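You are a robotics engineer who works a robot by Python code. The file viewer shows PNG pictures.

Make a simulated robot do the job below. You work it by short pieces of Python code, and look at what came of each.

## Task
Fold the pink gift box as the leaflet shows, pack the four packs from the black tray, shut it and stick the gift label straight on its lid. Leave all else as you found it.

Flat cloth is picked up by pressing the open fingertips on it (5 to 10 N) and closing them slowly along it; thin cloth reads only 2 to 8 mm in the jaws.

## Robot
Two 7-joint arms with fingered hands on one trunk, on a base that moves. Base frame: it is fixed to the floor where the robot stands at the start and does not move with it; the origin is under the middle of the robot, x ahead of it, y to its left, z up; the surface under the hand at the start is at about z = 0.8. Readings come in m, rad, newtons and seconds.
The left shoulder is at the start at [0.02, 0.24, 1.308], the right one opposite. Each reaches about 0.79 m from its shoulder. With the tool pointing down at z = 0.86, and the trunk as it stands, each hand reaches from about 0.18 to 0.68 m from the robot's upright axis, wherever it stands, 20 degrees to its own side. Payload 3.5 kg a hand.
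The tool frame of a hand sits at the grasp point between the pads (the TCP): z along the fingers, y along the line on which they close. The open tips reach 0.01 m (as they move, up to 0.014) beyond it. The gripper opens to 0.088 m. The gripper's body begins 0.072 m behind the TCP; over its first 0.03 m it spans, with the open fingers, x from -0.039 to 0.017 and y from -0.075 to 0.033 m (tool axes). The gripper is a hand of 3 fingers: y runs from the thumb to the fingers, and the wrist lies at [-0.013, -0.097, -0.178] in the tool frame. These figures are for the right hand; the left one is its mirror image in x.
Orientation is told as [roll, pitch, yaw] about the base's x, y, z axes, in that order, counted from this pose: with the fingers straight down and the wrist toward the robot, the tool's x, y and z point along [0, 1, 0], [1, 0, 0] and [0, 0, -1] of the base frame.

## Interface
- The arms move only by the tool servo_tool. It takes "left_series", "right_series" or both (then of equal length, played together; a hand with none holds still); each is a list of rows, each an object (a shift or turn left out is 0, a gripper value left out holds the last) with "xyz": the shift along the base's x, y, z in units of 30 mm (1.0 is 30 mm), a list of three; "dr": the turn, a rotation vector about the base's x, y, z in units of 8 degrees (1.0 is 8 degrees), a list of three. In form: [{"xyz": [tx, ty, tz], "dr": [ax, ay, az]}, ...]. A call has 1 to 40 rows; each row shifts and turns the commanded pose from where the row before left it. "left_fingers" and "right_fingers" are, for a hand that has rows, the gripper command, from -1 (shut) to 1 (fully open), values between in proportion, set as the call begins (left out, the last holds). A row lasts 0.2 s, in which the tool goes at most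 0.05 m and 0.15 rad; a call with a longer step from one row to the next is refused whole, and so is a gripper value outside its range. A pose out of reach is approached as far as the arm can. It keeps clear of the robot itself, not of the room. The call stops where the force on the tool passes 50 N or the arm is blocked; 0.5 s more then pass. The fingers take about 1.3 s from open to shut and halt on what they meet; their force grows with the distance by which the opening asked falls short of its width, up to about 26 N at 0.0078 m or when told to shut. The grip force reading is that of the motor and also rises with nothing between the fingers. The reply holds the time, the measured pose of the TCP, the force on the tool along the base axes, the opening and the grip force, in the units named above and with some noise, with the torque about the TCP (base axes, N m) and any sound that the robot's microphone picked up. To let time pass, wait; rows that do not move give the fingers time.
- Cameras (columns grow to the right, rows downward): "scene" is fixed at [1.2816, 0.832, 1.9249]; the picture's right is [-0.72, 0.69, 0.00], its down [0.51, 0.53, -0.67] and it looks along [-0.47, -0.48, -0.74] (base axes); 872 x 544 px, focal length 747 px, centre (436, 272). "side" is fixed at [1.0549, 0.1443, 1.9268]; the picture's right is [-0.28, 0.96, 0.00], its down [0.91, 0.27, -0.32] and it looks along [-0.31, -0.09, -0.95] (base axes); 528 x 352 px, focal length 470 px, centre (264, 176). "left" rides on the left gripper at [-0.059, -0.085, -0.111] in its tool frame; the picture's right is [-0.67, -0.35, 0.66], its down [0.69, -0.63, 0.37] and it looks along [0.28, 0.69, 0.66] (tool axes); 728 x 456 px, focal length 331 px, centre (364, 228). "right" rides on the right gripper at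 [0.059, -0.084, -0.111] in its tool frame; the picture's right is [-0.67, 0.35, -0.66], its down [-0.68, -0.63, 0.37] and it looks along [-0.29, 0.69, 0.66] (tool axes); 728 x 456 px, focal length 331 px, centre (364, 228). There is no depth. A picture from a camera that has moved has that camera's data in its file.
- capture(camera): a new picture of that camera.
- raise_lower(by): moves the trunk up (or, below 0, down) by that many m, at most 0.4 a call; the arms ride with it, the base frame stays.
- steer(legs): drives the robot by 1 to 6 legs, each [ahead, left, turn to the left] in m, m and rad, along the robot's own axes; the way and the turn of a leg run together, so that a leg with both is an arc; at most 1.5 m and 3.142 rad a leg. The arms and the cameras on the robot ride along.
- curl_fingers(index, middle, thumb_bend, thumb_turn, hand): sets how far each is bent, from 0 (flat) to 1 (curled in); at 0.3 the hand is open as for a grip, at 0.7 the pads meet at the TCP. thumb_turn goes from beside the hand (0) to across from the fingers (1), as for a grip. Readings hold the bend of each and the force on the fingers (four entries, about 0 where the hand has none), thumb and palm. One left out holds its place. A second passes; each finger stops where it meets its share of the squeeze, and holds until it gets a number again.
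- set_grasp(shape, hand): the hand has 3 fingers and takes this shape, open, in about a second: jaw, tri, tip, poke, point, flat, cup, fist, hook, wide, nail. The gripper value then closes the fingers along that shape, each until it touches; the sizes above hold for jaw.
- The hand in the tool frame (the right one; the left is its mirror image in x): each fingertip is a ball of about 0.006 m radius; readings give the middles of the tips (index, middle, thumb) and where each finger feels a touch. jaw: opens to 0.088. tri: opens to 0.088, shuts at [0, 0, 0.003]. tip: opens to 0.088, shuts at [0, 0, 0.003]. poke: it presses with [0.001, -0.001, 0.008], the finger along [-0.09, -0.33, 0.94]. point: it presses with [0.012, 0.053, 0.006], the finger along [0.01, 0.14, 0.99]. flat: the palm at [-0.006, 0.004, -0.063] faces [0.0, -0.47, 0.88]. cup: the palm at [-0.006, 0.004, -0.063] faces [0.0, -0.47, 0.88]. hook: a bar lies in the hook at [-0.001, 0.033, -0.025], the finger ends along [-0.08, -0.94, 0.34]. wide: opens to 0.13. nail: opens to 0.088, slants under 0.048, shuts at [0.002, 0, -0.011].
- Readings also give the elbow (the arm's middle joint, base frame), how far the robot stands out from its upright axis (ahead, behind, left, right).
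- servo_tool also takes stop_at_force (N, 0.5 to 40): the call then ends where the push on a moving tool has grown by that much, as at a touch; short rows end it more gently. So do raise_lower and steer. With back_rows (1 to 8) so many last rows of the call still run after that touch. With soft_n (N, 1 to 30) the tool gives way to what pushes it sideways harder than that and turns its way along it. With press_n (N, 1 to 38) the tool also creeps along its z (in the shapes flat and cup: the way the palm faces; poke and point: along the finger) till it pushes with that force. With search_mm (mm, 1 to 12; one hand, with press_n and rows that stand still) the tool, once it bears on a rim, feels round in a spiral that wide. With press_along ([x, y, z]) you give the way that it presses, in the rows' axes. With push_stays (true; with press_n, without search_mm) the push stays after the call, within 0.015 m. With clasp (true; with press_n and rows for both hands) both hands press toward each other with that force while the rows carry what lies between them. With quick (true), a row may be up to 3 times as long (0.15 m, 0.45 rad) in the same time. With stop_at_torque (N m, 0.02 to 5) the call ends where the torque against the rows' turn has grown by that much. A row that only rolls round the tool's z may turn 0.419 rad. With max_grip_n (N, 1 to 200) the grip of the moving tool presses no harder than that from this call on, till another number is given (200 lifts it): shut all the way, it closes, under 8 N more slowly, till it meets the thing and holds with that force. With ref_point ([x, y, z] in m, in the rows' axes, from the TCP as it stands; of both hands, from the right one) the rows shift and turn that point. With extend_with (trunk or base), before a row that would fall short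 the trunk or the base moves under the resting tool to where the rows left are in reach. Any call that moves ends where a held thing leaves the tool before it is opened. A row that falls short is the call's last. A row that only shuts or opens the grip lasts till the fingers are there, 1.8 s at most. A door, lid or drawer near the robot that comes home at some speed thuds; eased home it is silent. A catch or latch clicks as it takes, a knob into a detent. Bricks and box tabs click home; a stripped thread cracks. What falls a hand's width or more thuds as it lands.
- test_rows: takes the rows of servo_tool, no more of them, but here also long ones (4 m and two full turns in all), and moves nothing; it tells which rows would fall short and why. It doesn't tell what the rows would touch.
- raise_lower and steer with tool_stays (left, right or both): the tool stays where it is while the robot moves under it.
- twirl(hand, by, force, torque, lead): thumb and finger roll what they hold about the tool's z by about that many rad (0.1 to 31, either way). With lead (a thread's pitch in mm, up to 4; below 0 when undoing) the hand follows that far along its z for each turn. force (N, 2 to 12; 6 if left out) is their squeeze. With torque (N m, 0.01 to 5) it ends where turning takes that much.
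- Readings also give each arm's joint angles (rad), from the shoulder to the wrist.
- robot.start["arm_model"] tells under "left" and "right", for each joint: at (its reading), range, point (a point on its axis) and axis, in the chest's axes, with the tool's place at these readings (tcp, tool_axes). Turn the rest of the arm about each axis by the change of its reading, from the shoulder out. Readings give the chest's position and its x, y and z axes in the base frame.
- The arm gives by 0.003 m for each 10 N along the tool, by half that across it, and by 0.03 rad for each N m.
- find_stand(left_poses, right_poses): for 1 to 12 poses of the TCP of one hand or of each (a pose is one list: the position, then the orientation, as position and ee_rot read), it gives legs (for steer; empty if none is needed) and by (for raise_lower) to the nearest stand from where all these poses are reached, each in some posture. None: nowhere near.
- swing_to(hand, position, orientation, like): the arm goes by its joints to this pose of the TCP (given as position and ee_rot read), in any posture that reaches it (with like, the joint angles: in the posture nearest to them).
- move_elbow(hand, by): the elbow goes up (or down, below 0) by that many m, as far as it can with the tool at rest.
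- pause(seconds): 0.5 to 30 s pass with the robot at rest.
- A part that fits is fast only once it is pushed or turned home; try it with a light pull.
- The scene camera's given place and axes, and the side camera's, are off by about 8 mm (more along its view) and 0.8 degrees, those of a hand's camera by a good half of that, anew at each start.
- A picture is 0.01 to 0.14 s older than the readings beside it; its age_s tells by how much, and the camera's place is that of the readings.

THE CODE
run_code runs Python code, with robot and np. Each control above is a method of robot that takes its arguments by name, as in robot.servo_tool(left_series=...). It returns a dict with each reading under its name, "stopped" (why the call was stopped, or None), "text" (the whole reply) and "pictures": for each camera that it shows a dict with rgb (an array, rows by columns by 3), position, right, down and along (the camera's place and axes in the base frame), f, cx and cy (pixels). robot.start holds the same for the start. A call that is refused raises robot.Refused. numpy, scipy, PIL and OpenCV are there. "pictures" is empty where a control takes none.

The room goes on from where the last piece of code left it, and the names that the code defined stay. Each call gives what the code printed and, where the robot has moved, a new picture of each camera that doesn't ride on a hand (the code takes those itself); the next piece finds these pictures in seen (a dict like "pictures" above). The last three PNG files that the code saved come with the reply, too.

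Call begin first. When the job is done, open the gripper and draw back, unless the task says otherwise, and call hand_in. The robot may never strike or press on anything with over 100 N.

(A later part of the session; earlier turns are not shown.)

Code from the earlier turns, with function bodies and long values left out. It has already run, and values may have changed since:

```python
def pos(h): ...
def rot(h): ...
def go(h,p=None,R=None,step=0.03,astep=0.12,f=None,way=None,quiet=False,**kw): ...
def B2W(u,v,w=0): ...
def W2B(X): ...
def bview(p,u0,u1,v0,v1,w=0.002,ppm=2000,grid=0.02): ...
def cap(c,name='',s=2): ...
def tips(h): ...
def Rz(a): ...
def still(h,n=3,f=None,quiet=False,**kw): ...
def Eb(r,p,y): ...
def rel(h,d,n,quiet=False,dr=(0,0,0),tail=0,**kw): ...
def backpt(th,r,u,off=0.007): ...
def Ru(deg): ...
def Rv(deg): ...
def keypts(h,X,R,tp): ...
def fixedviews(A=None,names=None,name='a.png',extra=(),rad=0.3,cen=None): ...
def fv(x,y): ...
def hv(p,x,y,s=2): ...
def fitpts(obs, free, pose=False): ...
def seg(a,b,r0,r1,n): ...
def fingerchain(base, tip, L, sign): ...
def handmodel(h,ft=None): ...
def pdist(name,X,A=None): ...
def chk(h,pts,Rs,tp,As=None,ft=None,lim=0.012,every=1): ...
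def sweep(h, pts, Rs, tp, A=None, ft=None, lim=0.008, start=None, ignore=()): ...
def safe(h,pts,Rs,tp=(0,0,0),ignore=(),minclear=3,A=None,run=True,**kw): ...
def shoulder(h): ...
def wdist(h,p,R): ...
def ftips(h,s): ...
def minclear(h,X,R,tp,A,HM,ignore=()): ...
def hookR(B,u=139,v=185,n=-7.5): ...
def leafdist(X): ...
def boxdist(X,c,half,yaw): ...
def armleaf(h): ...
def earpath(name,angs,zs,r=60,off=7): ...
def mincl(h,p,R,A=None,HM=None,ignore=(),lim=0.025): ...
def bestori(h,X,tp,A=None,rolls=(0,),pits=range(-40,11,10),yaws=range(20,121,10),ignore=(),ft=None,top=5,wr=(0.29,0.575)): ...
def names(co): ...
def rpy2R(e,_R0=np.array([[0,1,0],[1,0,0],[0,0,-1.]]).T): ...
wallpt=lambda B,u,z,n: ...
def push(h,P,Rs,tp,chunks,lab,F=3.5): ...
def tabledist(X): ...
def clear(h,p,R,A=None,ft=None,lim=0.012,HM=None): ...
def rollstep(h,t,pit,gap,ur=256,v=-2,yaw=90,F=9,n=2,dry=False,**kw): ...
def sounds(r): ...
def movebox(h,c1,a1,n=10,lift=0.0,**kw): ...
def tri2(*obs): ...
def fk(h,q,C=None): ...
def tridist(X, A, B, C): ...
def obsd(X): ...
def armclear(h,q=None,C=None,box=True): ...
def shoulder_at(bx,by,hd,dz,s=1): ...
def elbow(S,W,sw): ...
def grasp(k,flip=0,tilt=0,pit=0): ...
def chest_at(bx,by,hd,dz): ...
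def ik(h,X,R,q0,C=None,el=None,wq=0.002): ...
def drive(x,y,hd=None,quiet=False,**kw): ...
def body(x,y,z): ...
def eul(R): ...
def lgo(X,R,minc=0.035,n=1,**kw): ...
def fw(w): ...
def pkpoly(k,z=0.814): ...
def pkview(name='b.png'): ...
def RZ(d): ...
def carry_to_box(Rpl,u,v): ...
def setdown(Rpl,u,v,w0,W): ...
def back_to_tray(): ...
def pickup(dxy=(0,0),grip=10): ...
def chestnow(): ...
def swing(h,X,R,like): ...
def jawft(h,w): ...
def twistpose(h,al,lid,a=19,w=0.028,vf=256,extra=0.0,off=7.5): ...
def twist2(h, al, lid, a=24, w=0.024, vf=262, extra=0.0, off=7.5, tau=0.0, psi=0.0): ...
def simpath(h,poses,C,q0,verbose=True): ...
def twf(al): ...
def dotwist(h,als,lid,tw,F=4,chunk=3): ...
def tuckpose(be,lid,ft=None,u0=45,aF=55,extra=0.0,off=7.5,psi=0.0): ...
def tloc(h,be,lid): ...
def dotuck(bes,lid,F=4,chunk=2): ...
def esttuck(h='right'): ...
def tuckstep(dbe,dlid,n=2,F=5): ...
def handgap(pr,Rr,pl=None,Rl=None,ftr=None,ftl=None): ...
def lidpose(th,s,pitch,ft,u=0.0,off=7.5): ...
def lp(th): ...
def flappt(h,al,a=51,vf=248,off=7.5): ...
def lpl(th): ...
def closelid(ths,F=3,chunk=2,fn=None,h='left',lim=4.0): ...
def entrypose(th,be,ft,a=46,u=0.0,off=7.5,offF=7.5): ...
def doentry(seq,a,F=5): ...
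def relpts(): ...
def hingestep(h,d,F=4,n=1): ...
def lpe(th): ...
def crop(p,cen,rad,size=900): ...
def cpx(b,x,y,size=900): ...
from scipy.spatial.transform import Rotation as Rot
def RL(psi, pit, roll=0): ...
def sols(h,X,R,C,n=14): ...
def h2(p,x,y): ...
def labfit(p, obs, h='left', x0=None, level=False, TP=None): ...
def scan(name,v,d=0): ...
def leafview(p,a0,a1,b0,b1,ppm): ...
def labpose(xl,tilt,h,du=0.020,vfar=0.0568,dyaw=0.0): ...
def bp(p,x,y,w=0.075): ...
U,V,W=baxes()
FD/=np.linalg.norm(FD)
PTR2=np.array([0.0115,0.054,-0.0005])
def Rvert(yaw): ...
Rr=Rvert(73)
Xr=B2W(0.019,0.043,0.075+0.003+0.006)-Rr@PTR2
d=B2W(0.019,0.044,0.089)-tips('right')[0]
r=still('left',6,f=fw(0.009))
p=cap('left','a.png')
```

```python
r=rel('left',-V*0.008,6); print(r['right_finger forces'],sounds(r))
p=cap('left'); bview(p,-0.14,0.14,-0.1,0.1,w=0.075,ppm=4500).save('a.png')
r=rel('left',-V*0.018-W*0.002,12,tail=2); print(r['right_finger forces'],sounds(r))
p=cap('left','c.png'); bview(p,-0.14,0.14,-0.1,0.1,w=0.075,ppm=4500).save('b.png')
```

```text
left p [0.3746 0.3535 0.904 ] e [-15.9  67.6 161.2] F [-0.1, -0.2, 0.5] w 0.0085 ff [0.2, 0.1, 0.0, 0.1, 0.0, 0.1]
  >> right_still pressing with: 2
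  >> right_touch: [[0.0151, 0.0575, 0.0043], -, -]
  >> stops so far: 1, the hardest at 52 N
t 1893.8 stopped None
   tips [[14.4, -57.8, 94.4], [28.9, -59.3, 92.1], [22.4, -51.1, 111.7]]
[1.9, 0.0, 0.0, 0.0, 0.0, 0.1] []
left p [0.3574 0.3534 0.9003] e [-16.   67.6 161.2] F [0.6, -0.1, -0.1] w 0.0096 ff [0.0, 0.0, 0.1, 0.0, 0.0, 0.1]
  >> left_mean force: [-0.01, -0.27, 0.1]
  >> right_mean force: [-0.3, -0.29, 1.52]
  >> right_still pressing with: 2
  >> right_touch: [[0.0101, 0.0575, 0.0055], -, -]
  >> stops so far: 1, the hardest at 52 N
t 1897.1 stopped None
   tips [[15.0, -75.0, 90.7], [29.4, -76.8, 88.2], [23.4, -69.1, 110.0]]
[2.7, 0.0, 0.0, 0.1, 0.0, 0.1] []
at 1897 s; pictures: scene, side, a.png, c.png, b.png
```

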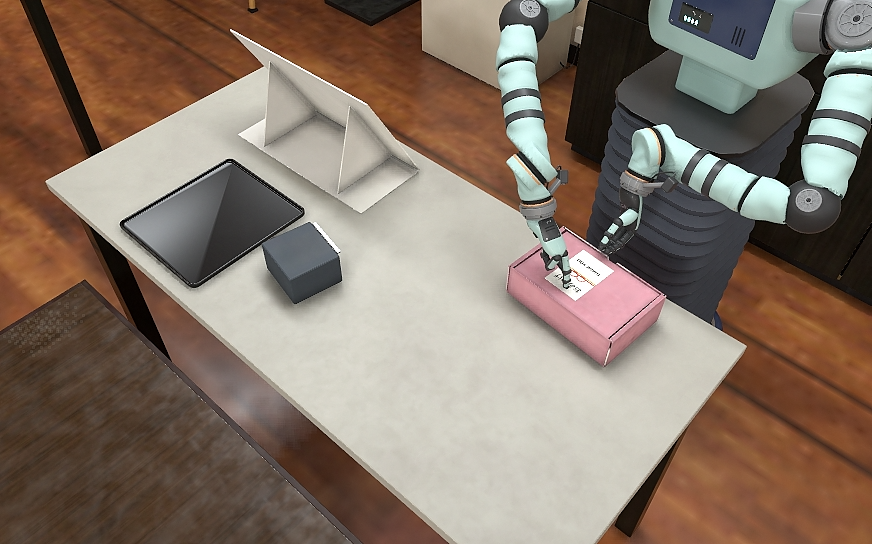

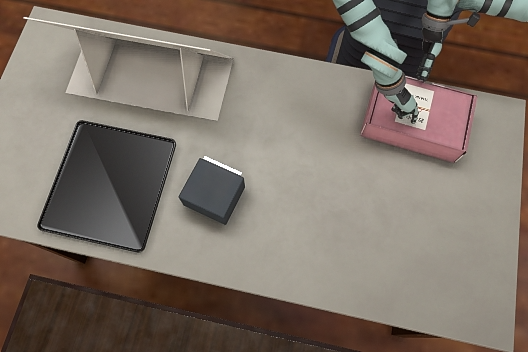

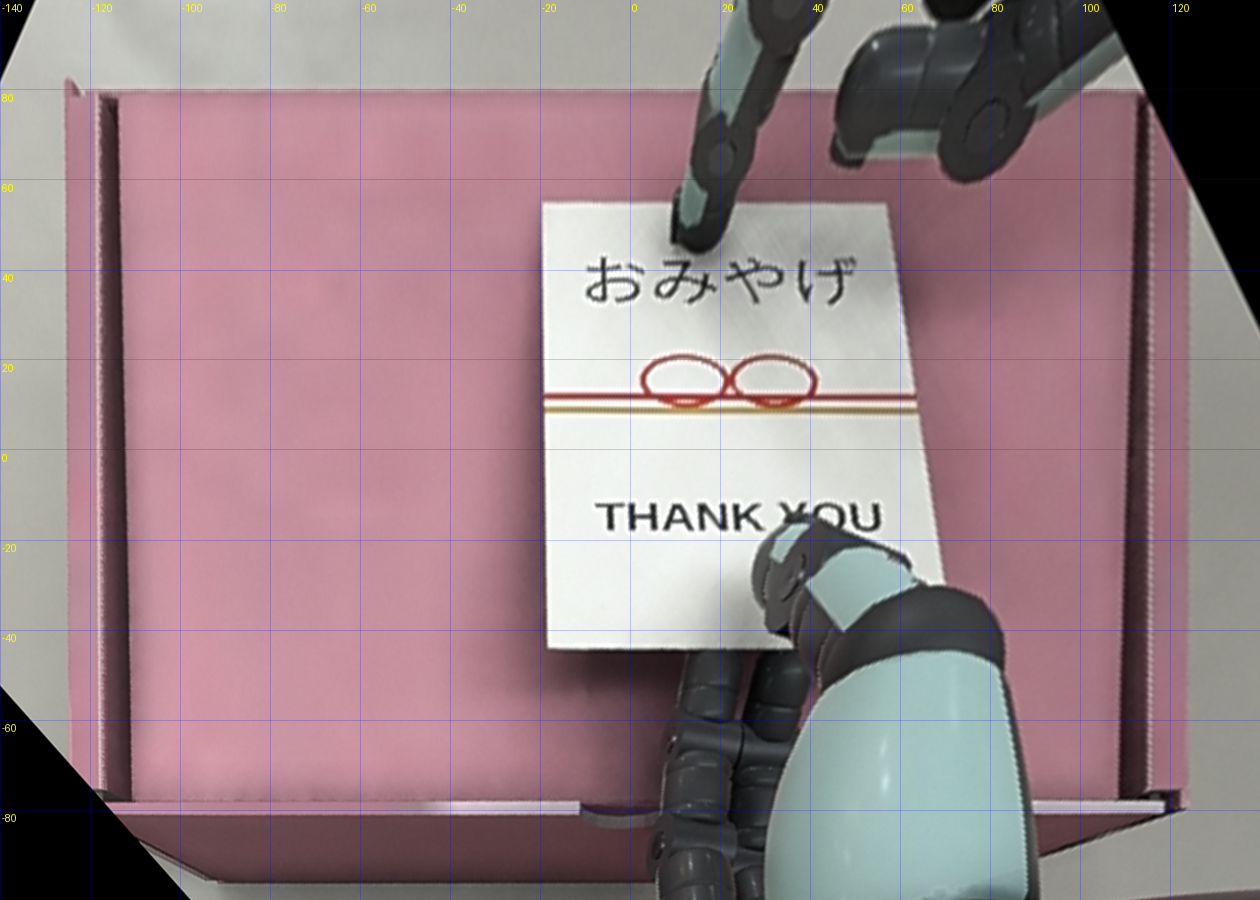

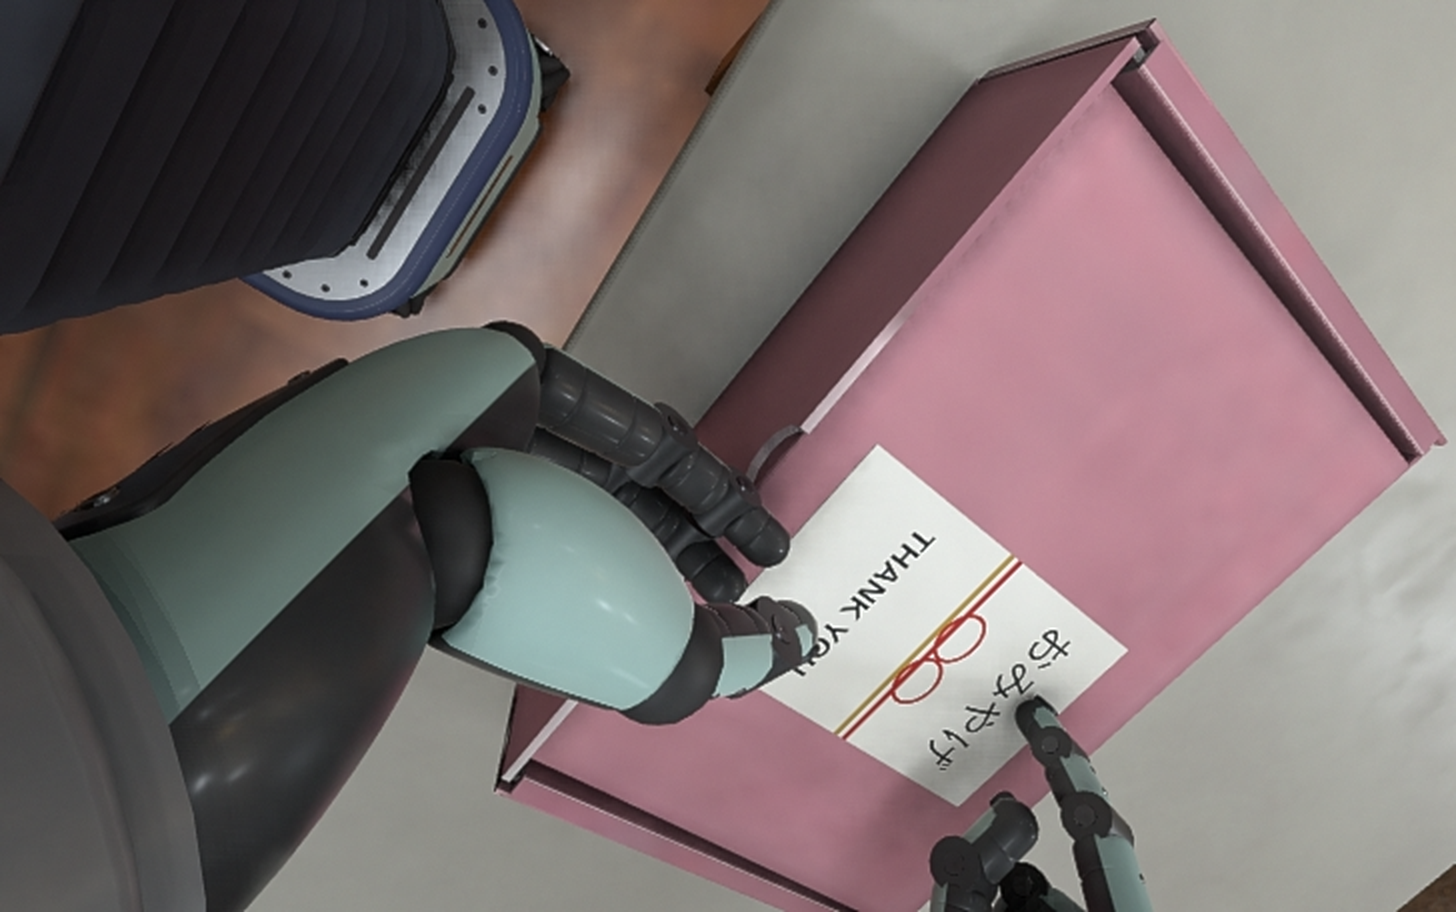

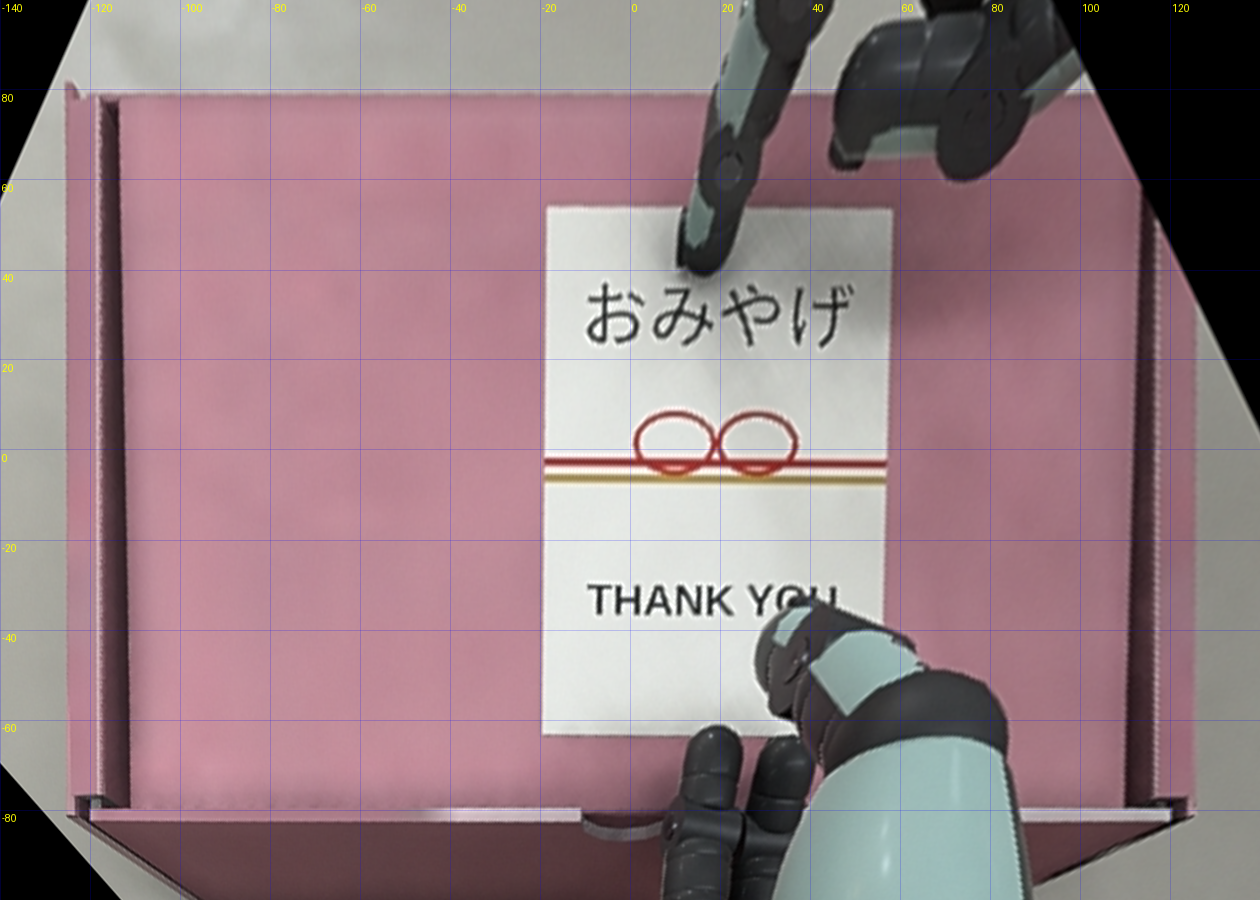

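```python
rel('left',-V*0.005+W*0.04,4,quiet=True)
r=still('right',14,press_n=6); print(W2B(tips('right')[0])*1000,r['right_finger forces'],sounds(r))
p=cap('left','a.png'); bview(p,-0.14,0.14,-0.1,0.1,w=0.075,ppm=4500).save('b.png')
r=rel('right',W*0.012,3); print(sounds(r))
```

```text
right p [0.4684 0.3014 0.8857] e [-0.5  7.3 71.5] F [0.0, -1.9, 6.5] w 0.0806 ff [6.6, 0.0, 0.0, 0.0, 0.0, 0.0]
  >> left_mean force: [0.09, 0.05, -0.08]
  >> right_mean force: [-0.12, -1.25, 5.41]
  >> right_touch: [[0.0105, 0.0587, 0.005], -, -]
  >> stops so far: 1, the hardest at 52 N
t 1901.4 stopped None
[18.1865 42.1971 78.0704] [6.6, 0.0, 0.0, 0.0, 0.0, 0.0] []
right p [0.4707 0.3006 0.8968] e [-0.5  8.  71.5] F [-0.5, -0.1, 0.6] w 0.0 ff [0.0, 0.0, 0.0, 0.0, 0.0, 0.1]
  >> stops so far: 1, the hardest at 52 N
t 1902.4 stopped None
   tips [[19.0, 44.5, 88.6], [72.9, 46.9, 146.3], [38.9, 34.8, 114.7]]
[]
at 1902 s; pictures: scene, side, a.png, b.png
```

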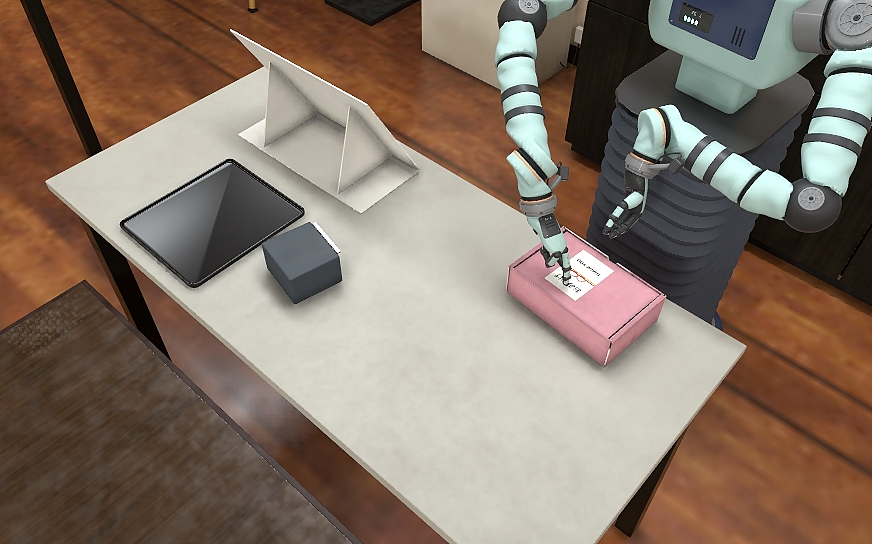

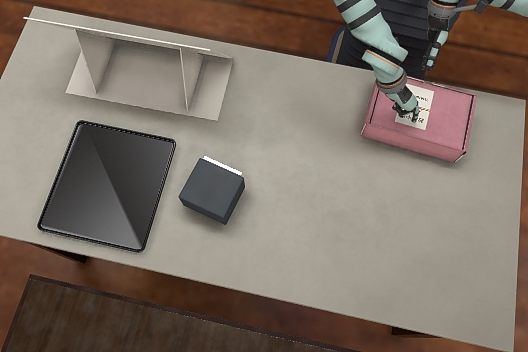

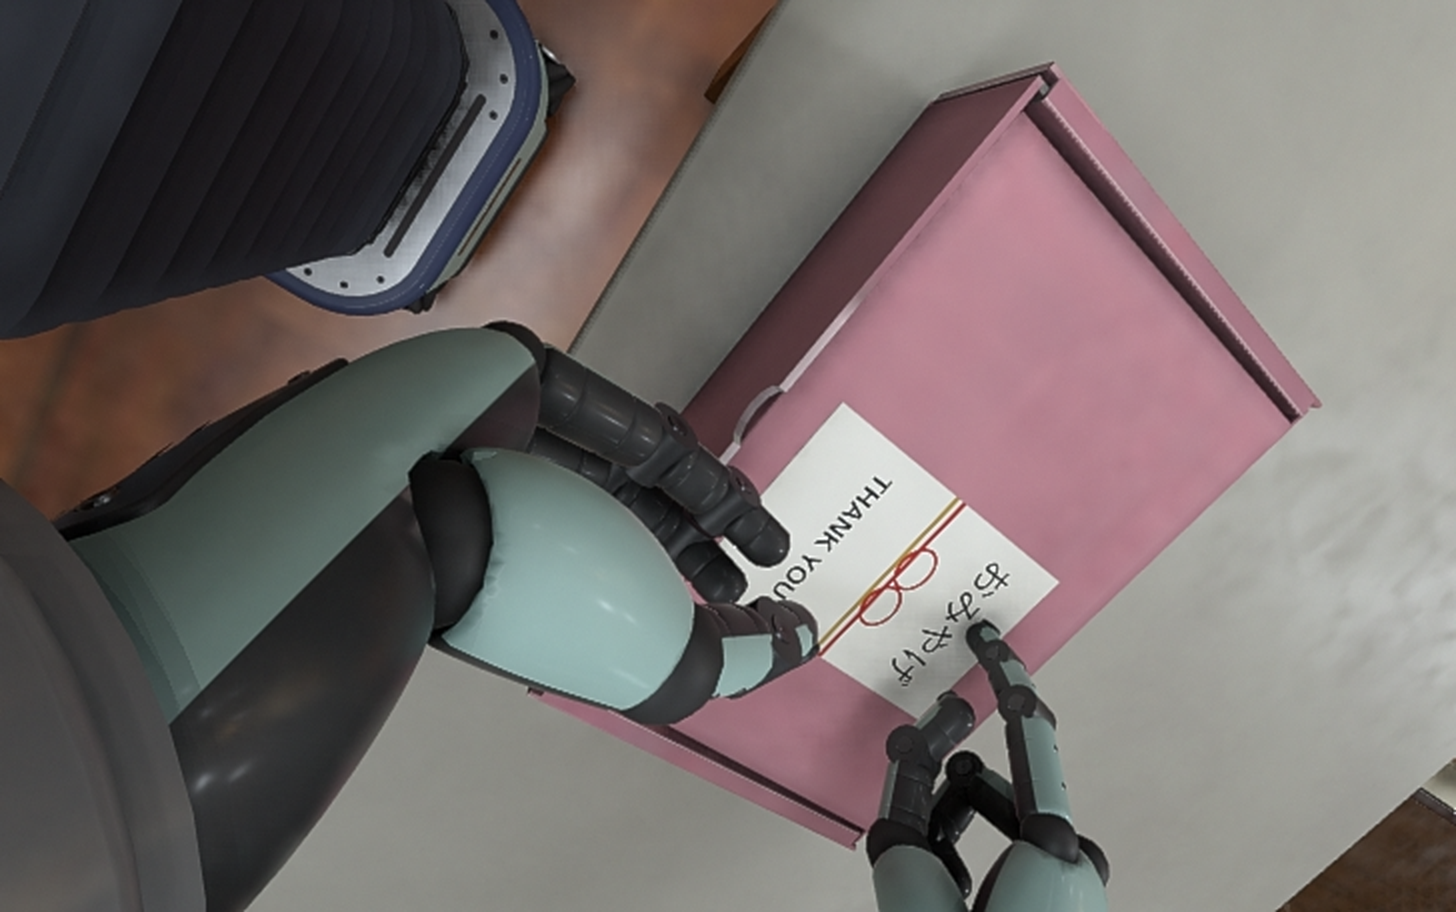

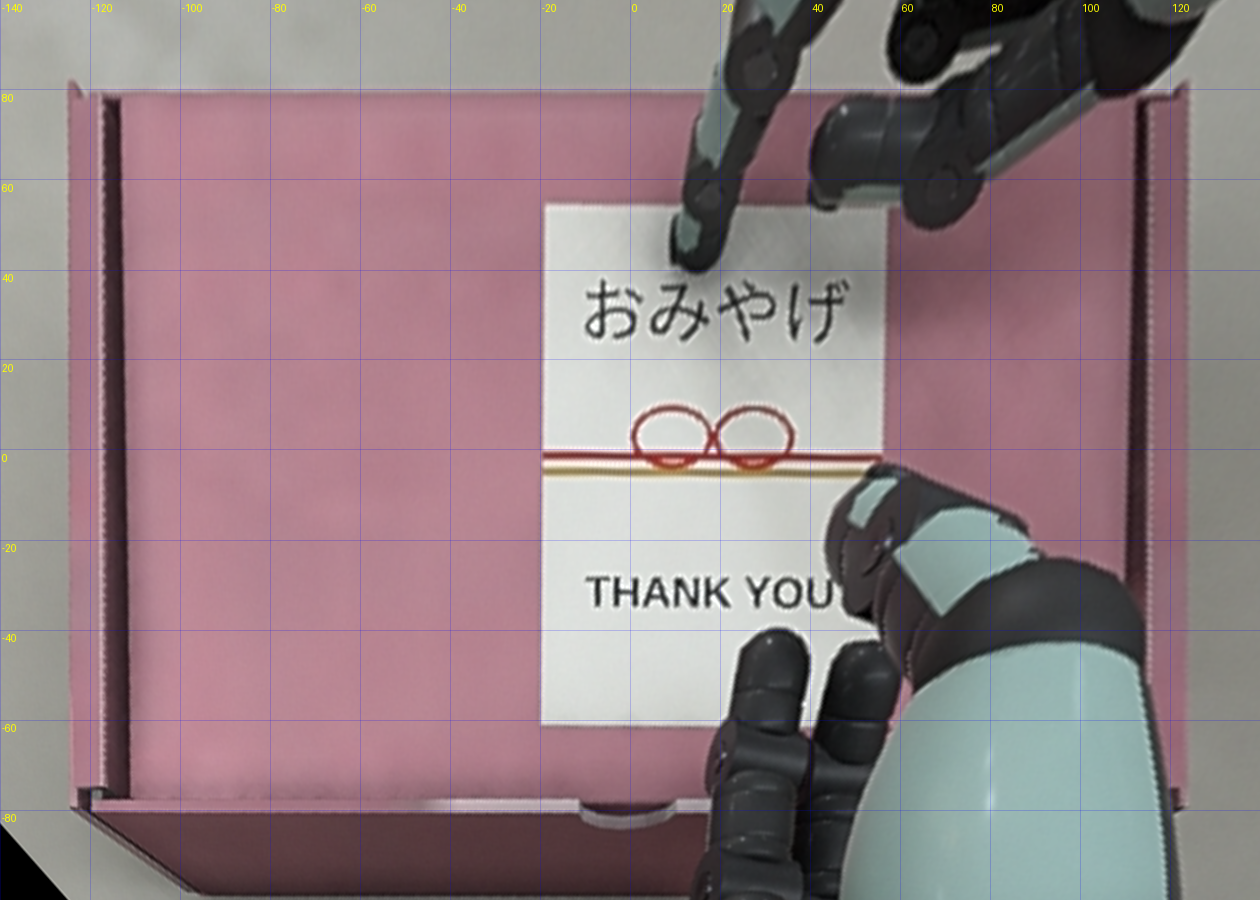

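```python
go('left',B2W(-0.085,-0.085,0.16),RL(-15,22))
print(handgap(B2W(-0.008,-0.048,0.081)-Rr@PTR2,Rr,pos('left'),rot('left')))
def presspt(u,v,F=6,n=12,pic=None):
    t=tips('right')[0]; tg=B2W(u,v,0.089)
    go('right',tg-Rr@PTR2,Rr,step=0.015,quiet=True)
    d=B2W(u,v,0.0815+0.012*(v-0.08))-tips('right')[0]
    rel('right',d,3,quiet=True)
    r=still('right',n,press_n=F,quiet=True)
    r=still('right',4,press_n=F,quiet=True)
    print((u,v),W2B(tips('right')[0])*1000,r['right_finger forces'][0],r['right_wrist_force'],sounds(r),r['stopped'])
    if pic: cap('left',pic)
    r=rel('right',W*0.012,3,quiet=True)
presspt(0.019,-0.003,pic='a.png')
presspt(0.019,-0.046,F=5,pic='b.png')
p=cap('left'); bview(p,-0.14,0.14,-0.1,0.1,w=0.075,ppm=4500).save('c.png')
```

```text
left p [0.3507 0.4611 0.9618] e [ -0.9  68.  164. ] F [-0.5, -0.4, -0.2] w 0.0096 ff [0.0, 0.1, 0.1, 0.0, 0.0, 0.1]
  >> stops so far: 1, the hardest at 52 N
t 1903.7 stopped None
(0.078, 'index/middle')
(0.019, -0.003) [20.0153 -3.0206 78.2447] 5.7 [0.5, -1.0, 6.1] [] None
(0.019, -0.046) [ 19.7958 -43.6962  77.2208] 4.5 [0.2, -1.0, 3.9] [] None
at 1918 s; pictures: scene, side, a.png, b.png, c.png
```

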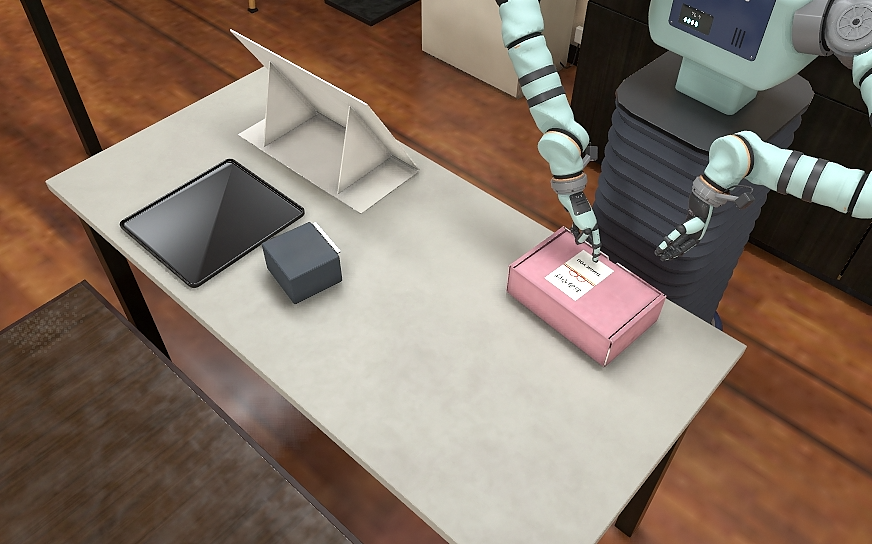

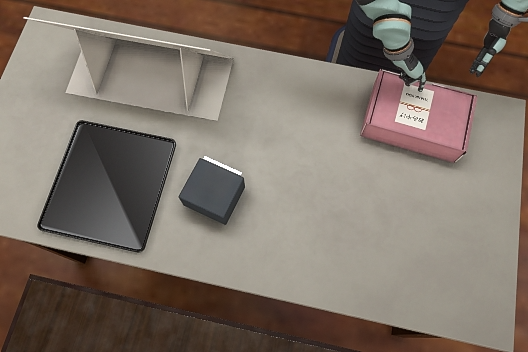

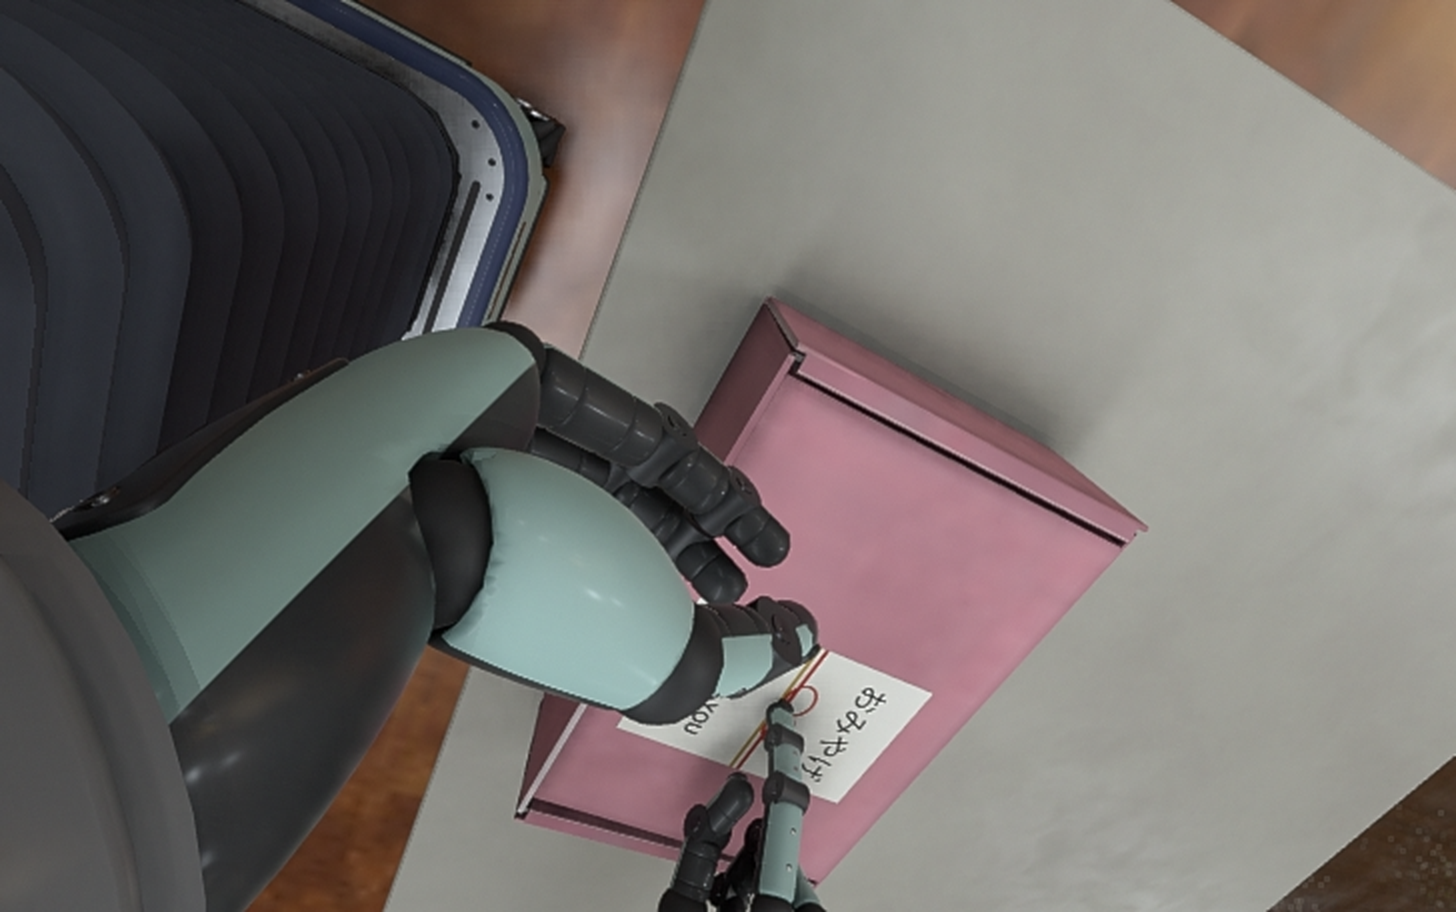

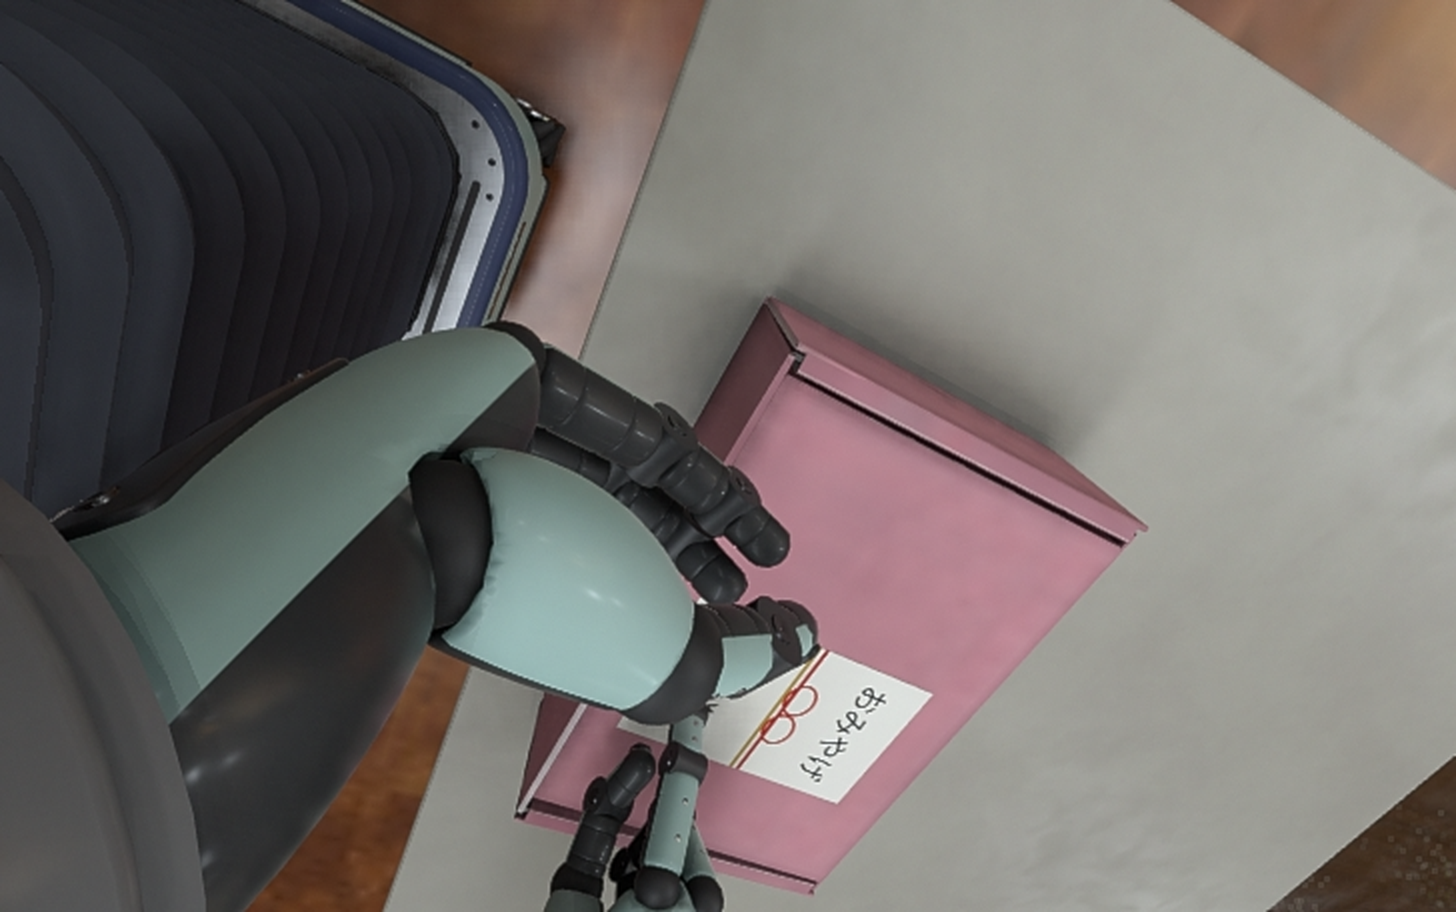

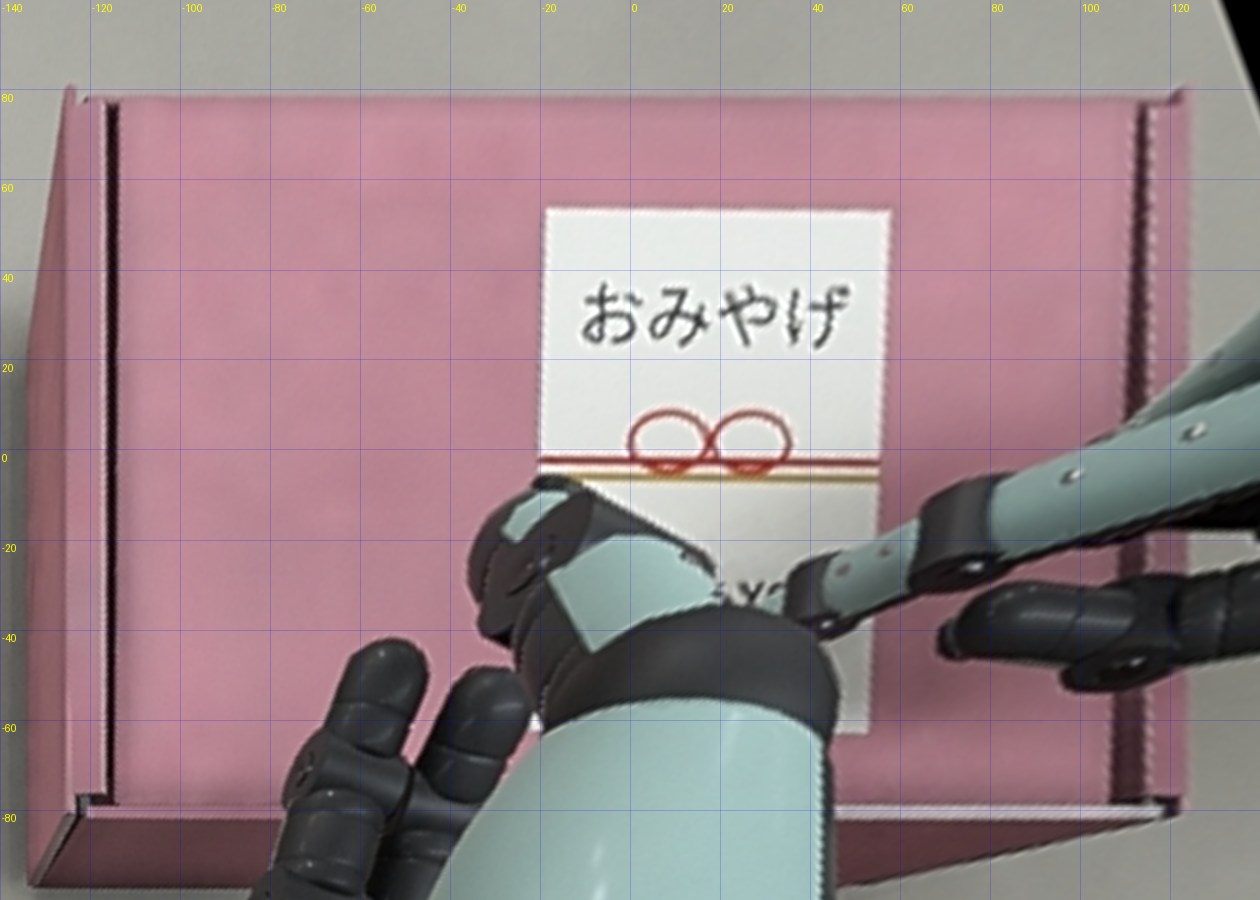

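```python
for u,v in ((0.045,-0.046),(0.045,-0.003),(0.045,0.040),(-0.006,0.040),(-0.006,-0.003),(-0.006,-0.046)):
    presspt(u,v,F=6,n=10)
presspt(0.019,-0.003,F=9,n=12,pic='a.png')
p=cap('left'); bview(p,-0.14,0.14,-0.1,0.1,w=0.075,ppm=4500).save('c.png')
```

```text
(0.045, -0.046) [ 42.4115 -45.155   77.4684] 6.1 [-0.2, -0.8, 5.7] [] None
(0.045, -0.003) [42.2418 -2.7612 78.7246] 5.3 [-1.5, -2.7, 5.1] [] None
(0.045, 0.04) [45.7085 40.2378 79.4598] 5.6 [0.3, -2.5, 6.5] [] None
(-0.006, 0.04) [-4.8268 42.8048 80.0931] 6.2 [-0.6, -0.2, 5.6] [] None
(-0.006, -0.003) [-5.5482 -5.0074 79.4871] 6.0 [-0.6, -1.4, 5.4] [] None
(-0.006, -0.046) [ -7.3307 -45.4964  77.0174] 6.4 [-0.6, -1.3, 7.7] [] None
(0.019, -0.003) [18.672  -1.7109 78.5794] 9.5 [-0.1, -2.2, 9.6] [] None
at 1963 s; pictures: scene, side, a.png, c.png
```

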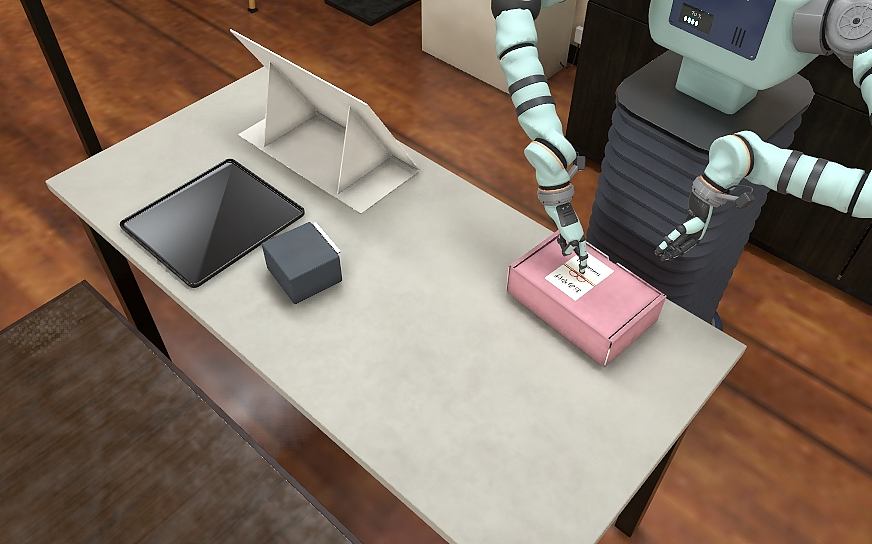

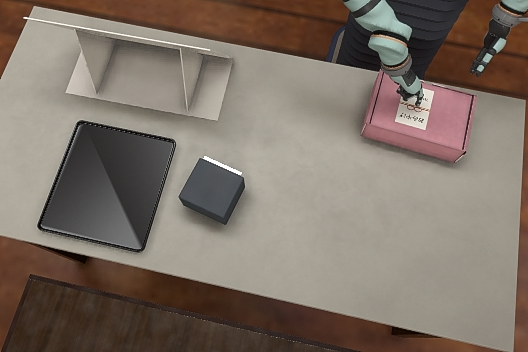

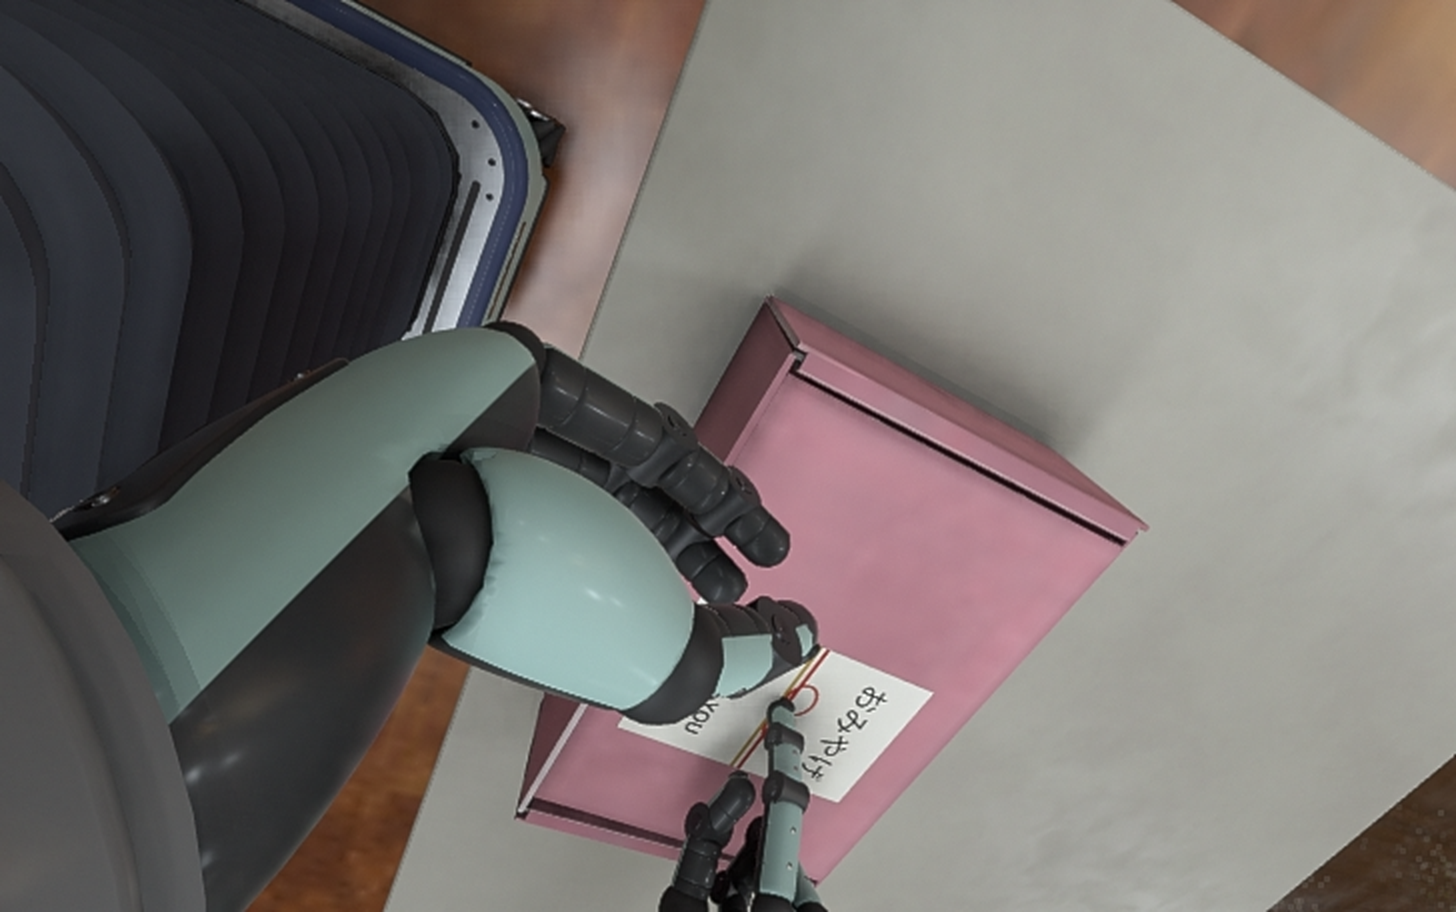

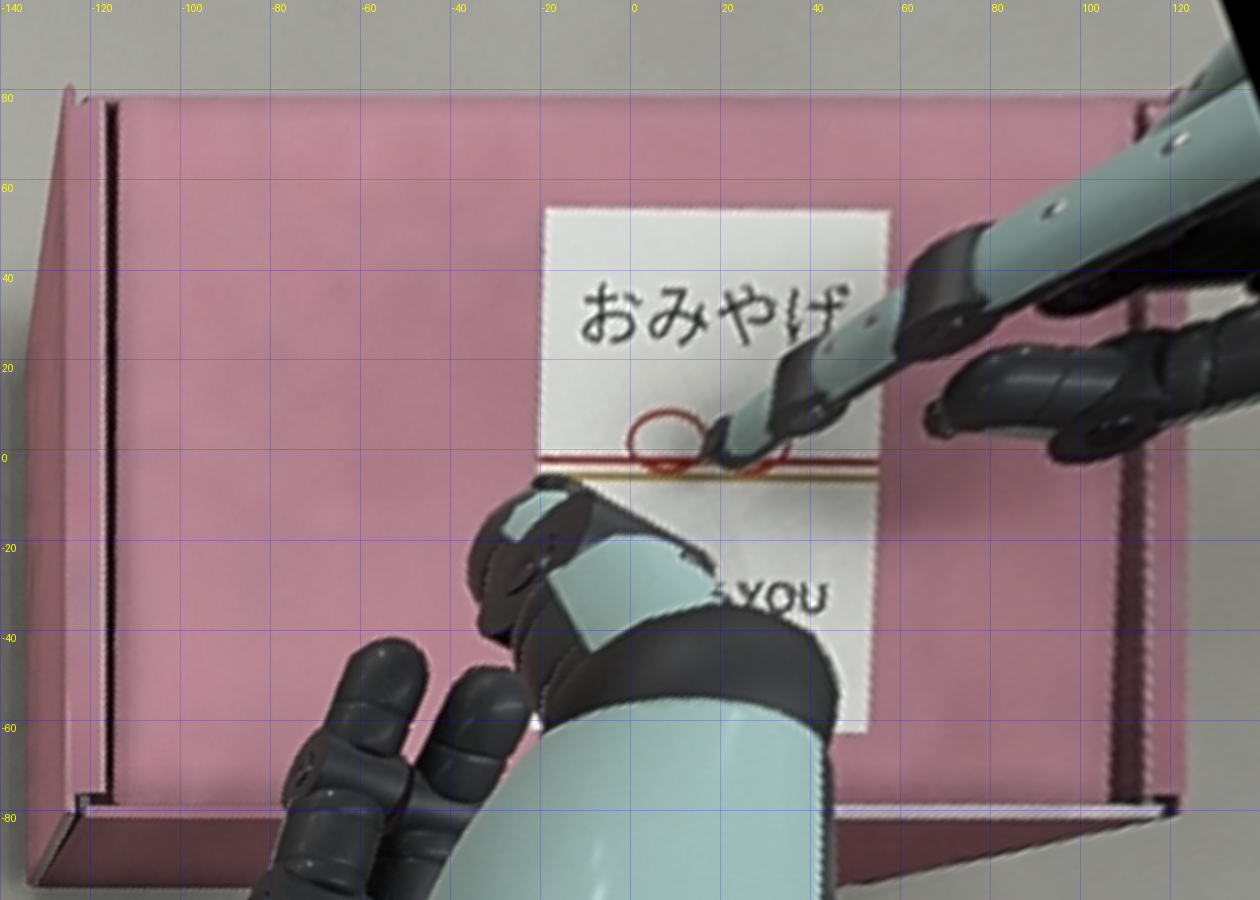

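```python
go('left',B2W(-0.06,-0.125,0.16),RL(-15,22),quiet=True)
go('right',B2W(0.019,0.0,0.089)-Rr@PTR2,Rr,quiet=True)
pA=cap('left')
rel('right',B2W(0.019,0.0,0.0815)-tips('right')[0],3,quiet=True)
r=still('right',10,press_n=1.5,quiet=True); print(r['right_mean force'],r['right_finger forces'][0],W2B(tips('right')[0])*1000)
for i in range(4):
    r=rel('right',V*0.002,2,tail=4,press_n=1.5,quiet=True); print(r['right_mean force'],r['right_finger forces'][0],W2B(tips('right')[0])*1000)
rel('right',W*0.012,3,quiet=True)
pB=cap('left')
bview(pA,-0.14,0.14,-0.1,0.1,w=0.075,ppm=4500).save('a.png');bview(pB,-0.14,0.14,-0.1,0.1,w=0.075,ppm=4500).save('b.png')
```

```text
[0.04, 0.01, 1.32] 1.8 [18.7912  1.9746 78.6256]
[-0.52, 0.46, 1.35] 0.8 [19.218   2.8307 80.1793]
[-0.46, 0.24, 1.29] 0.5 [21.7481  3.9539 79.1309]
[-1.04, -0.73, 2.39] 1.6 [20.5229  6.4694 78.5974]
[-0.58, 0.19, 1.52] 1.3 [19.8366  8.0545 79.6715]
at 1975 s; pictures: scene, side, a.png, b.png
```

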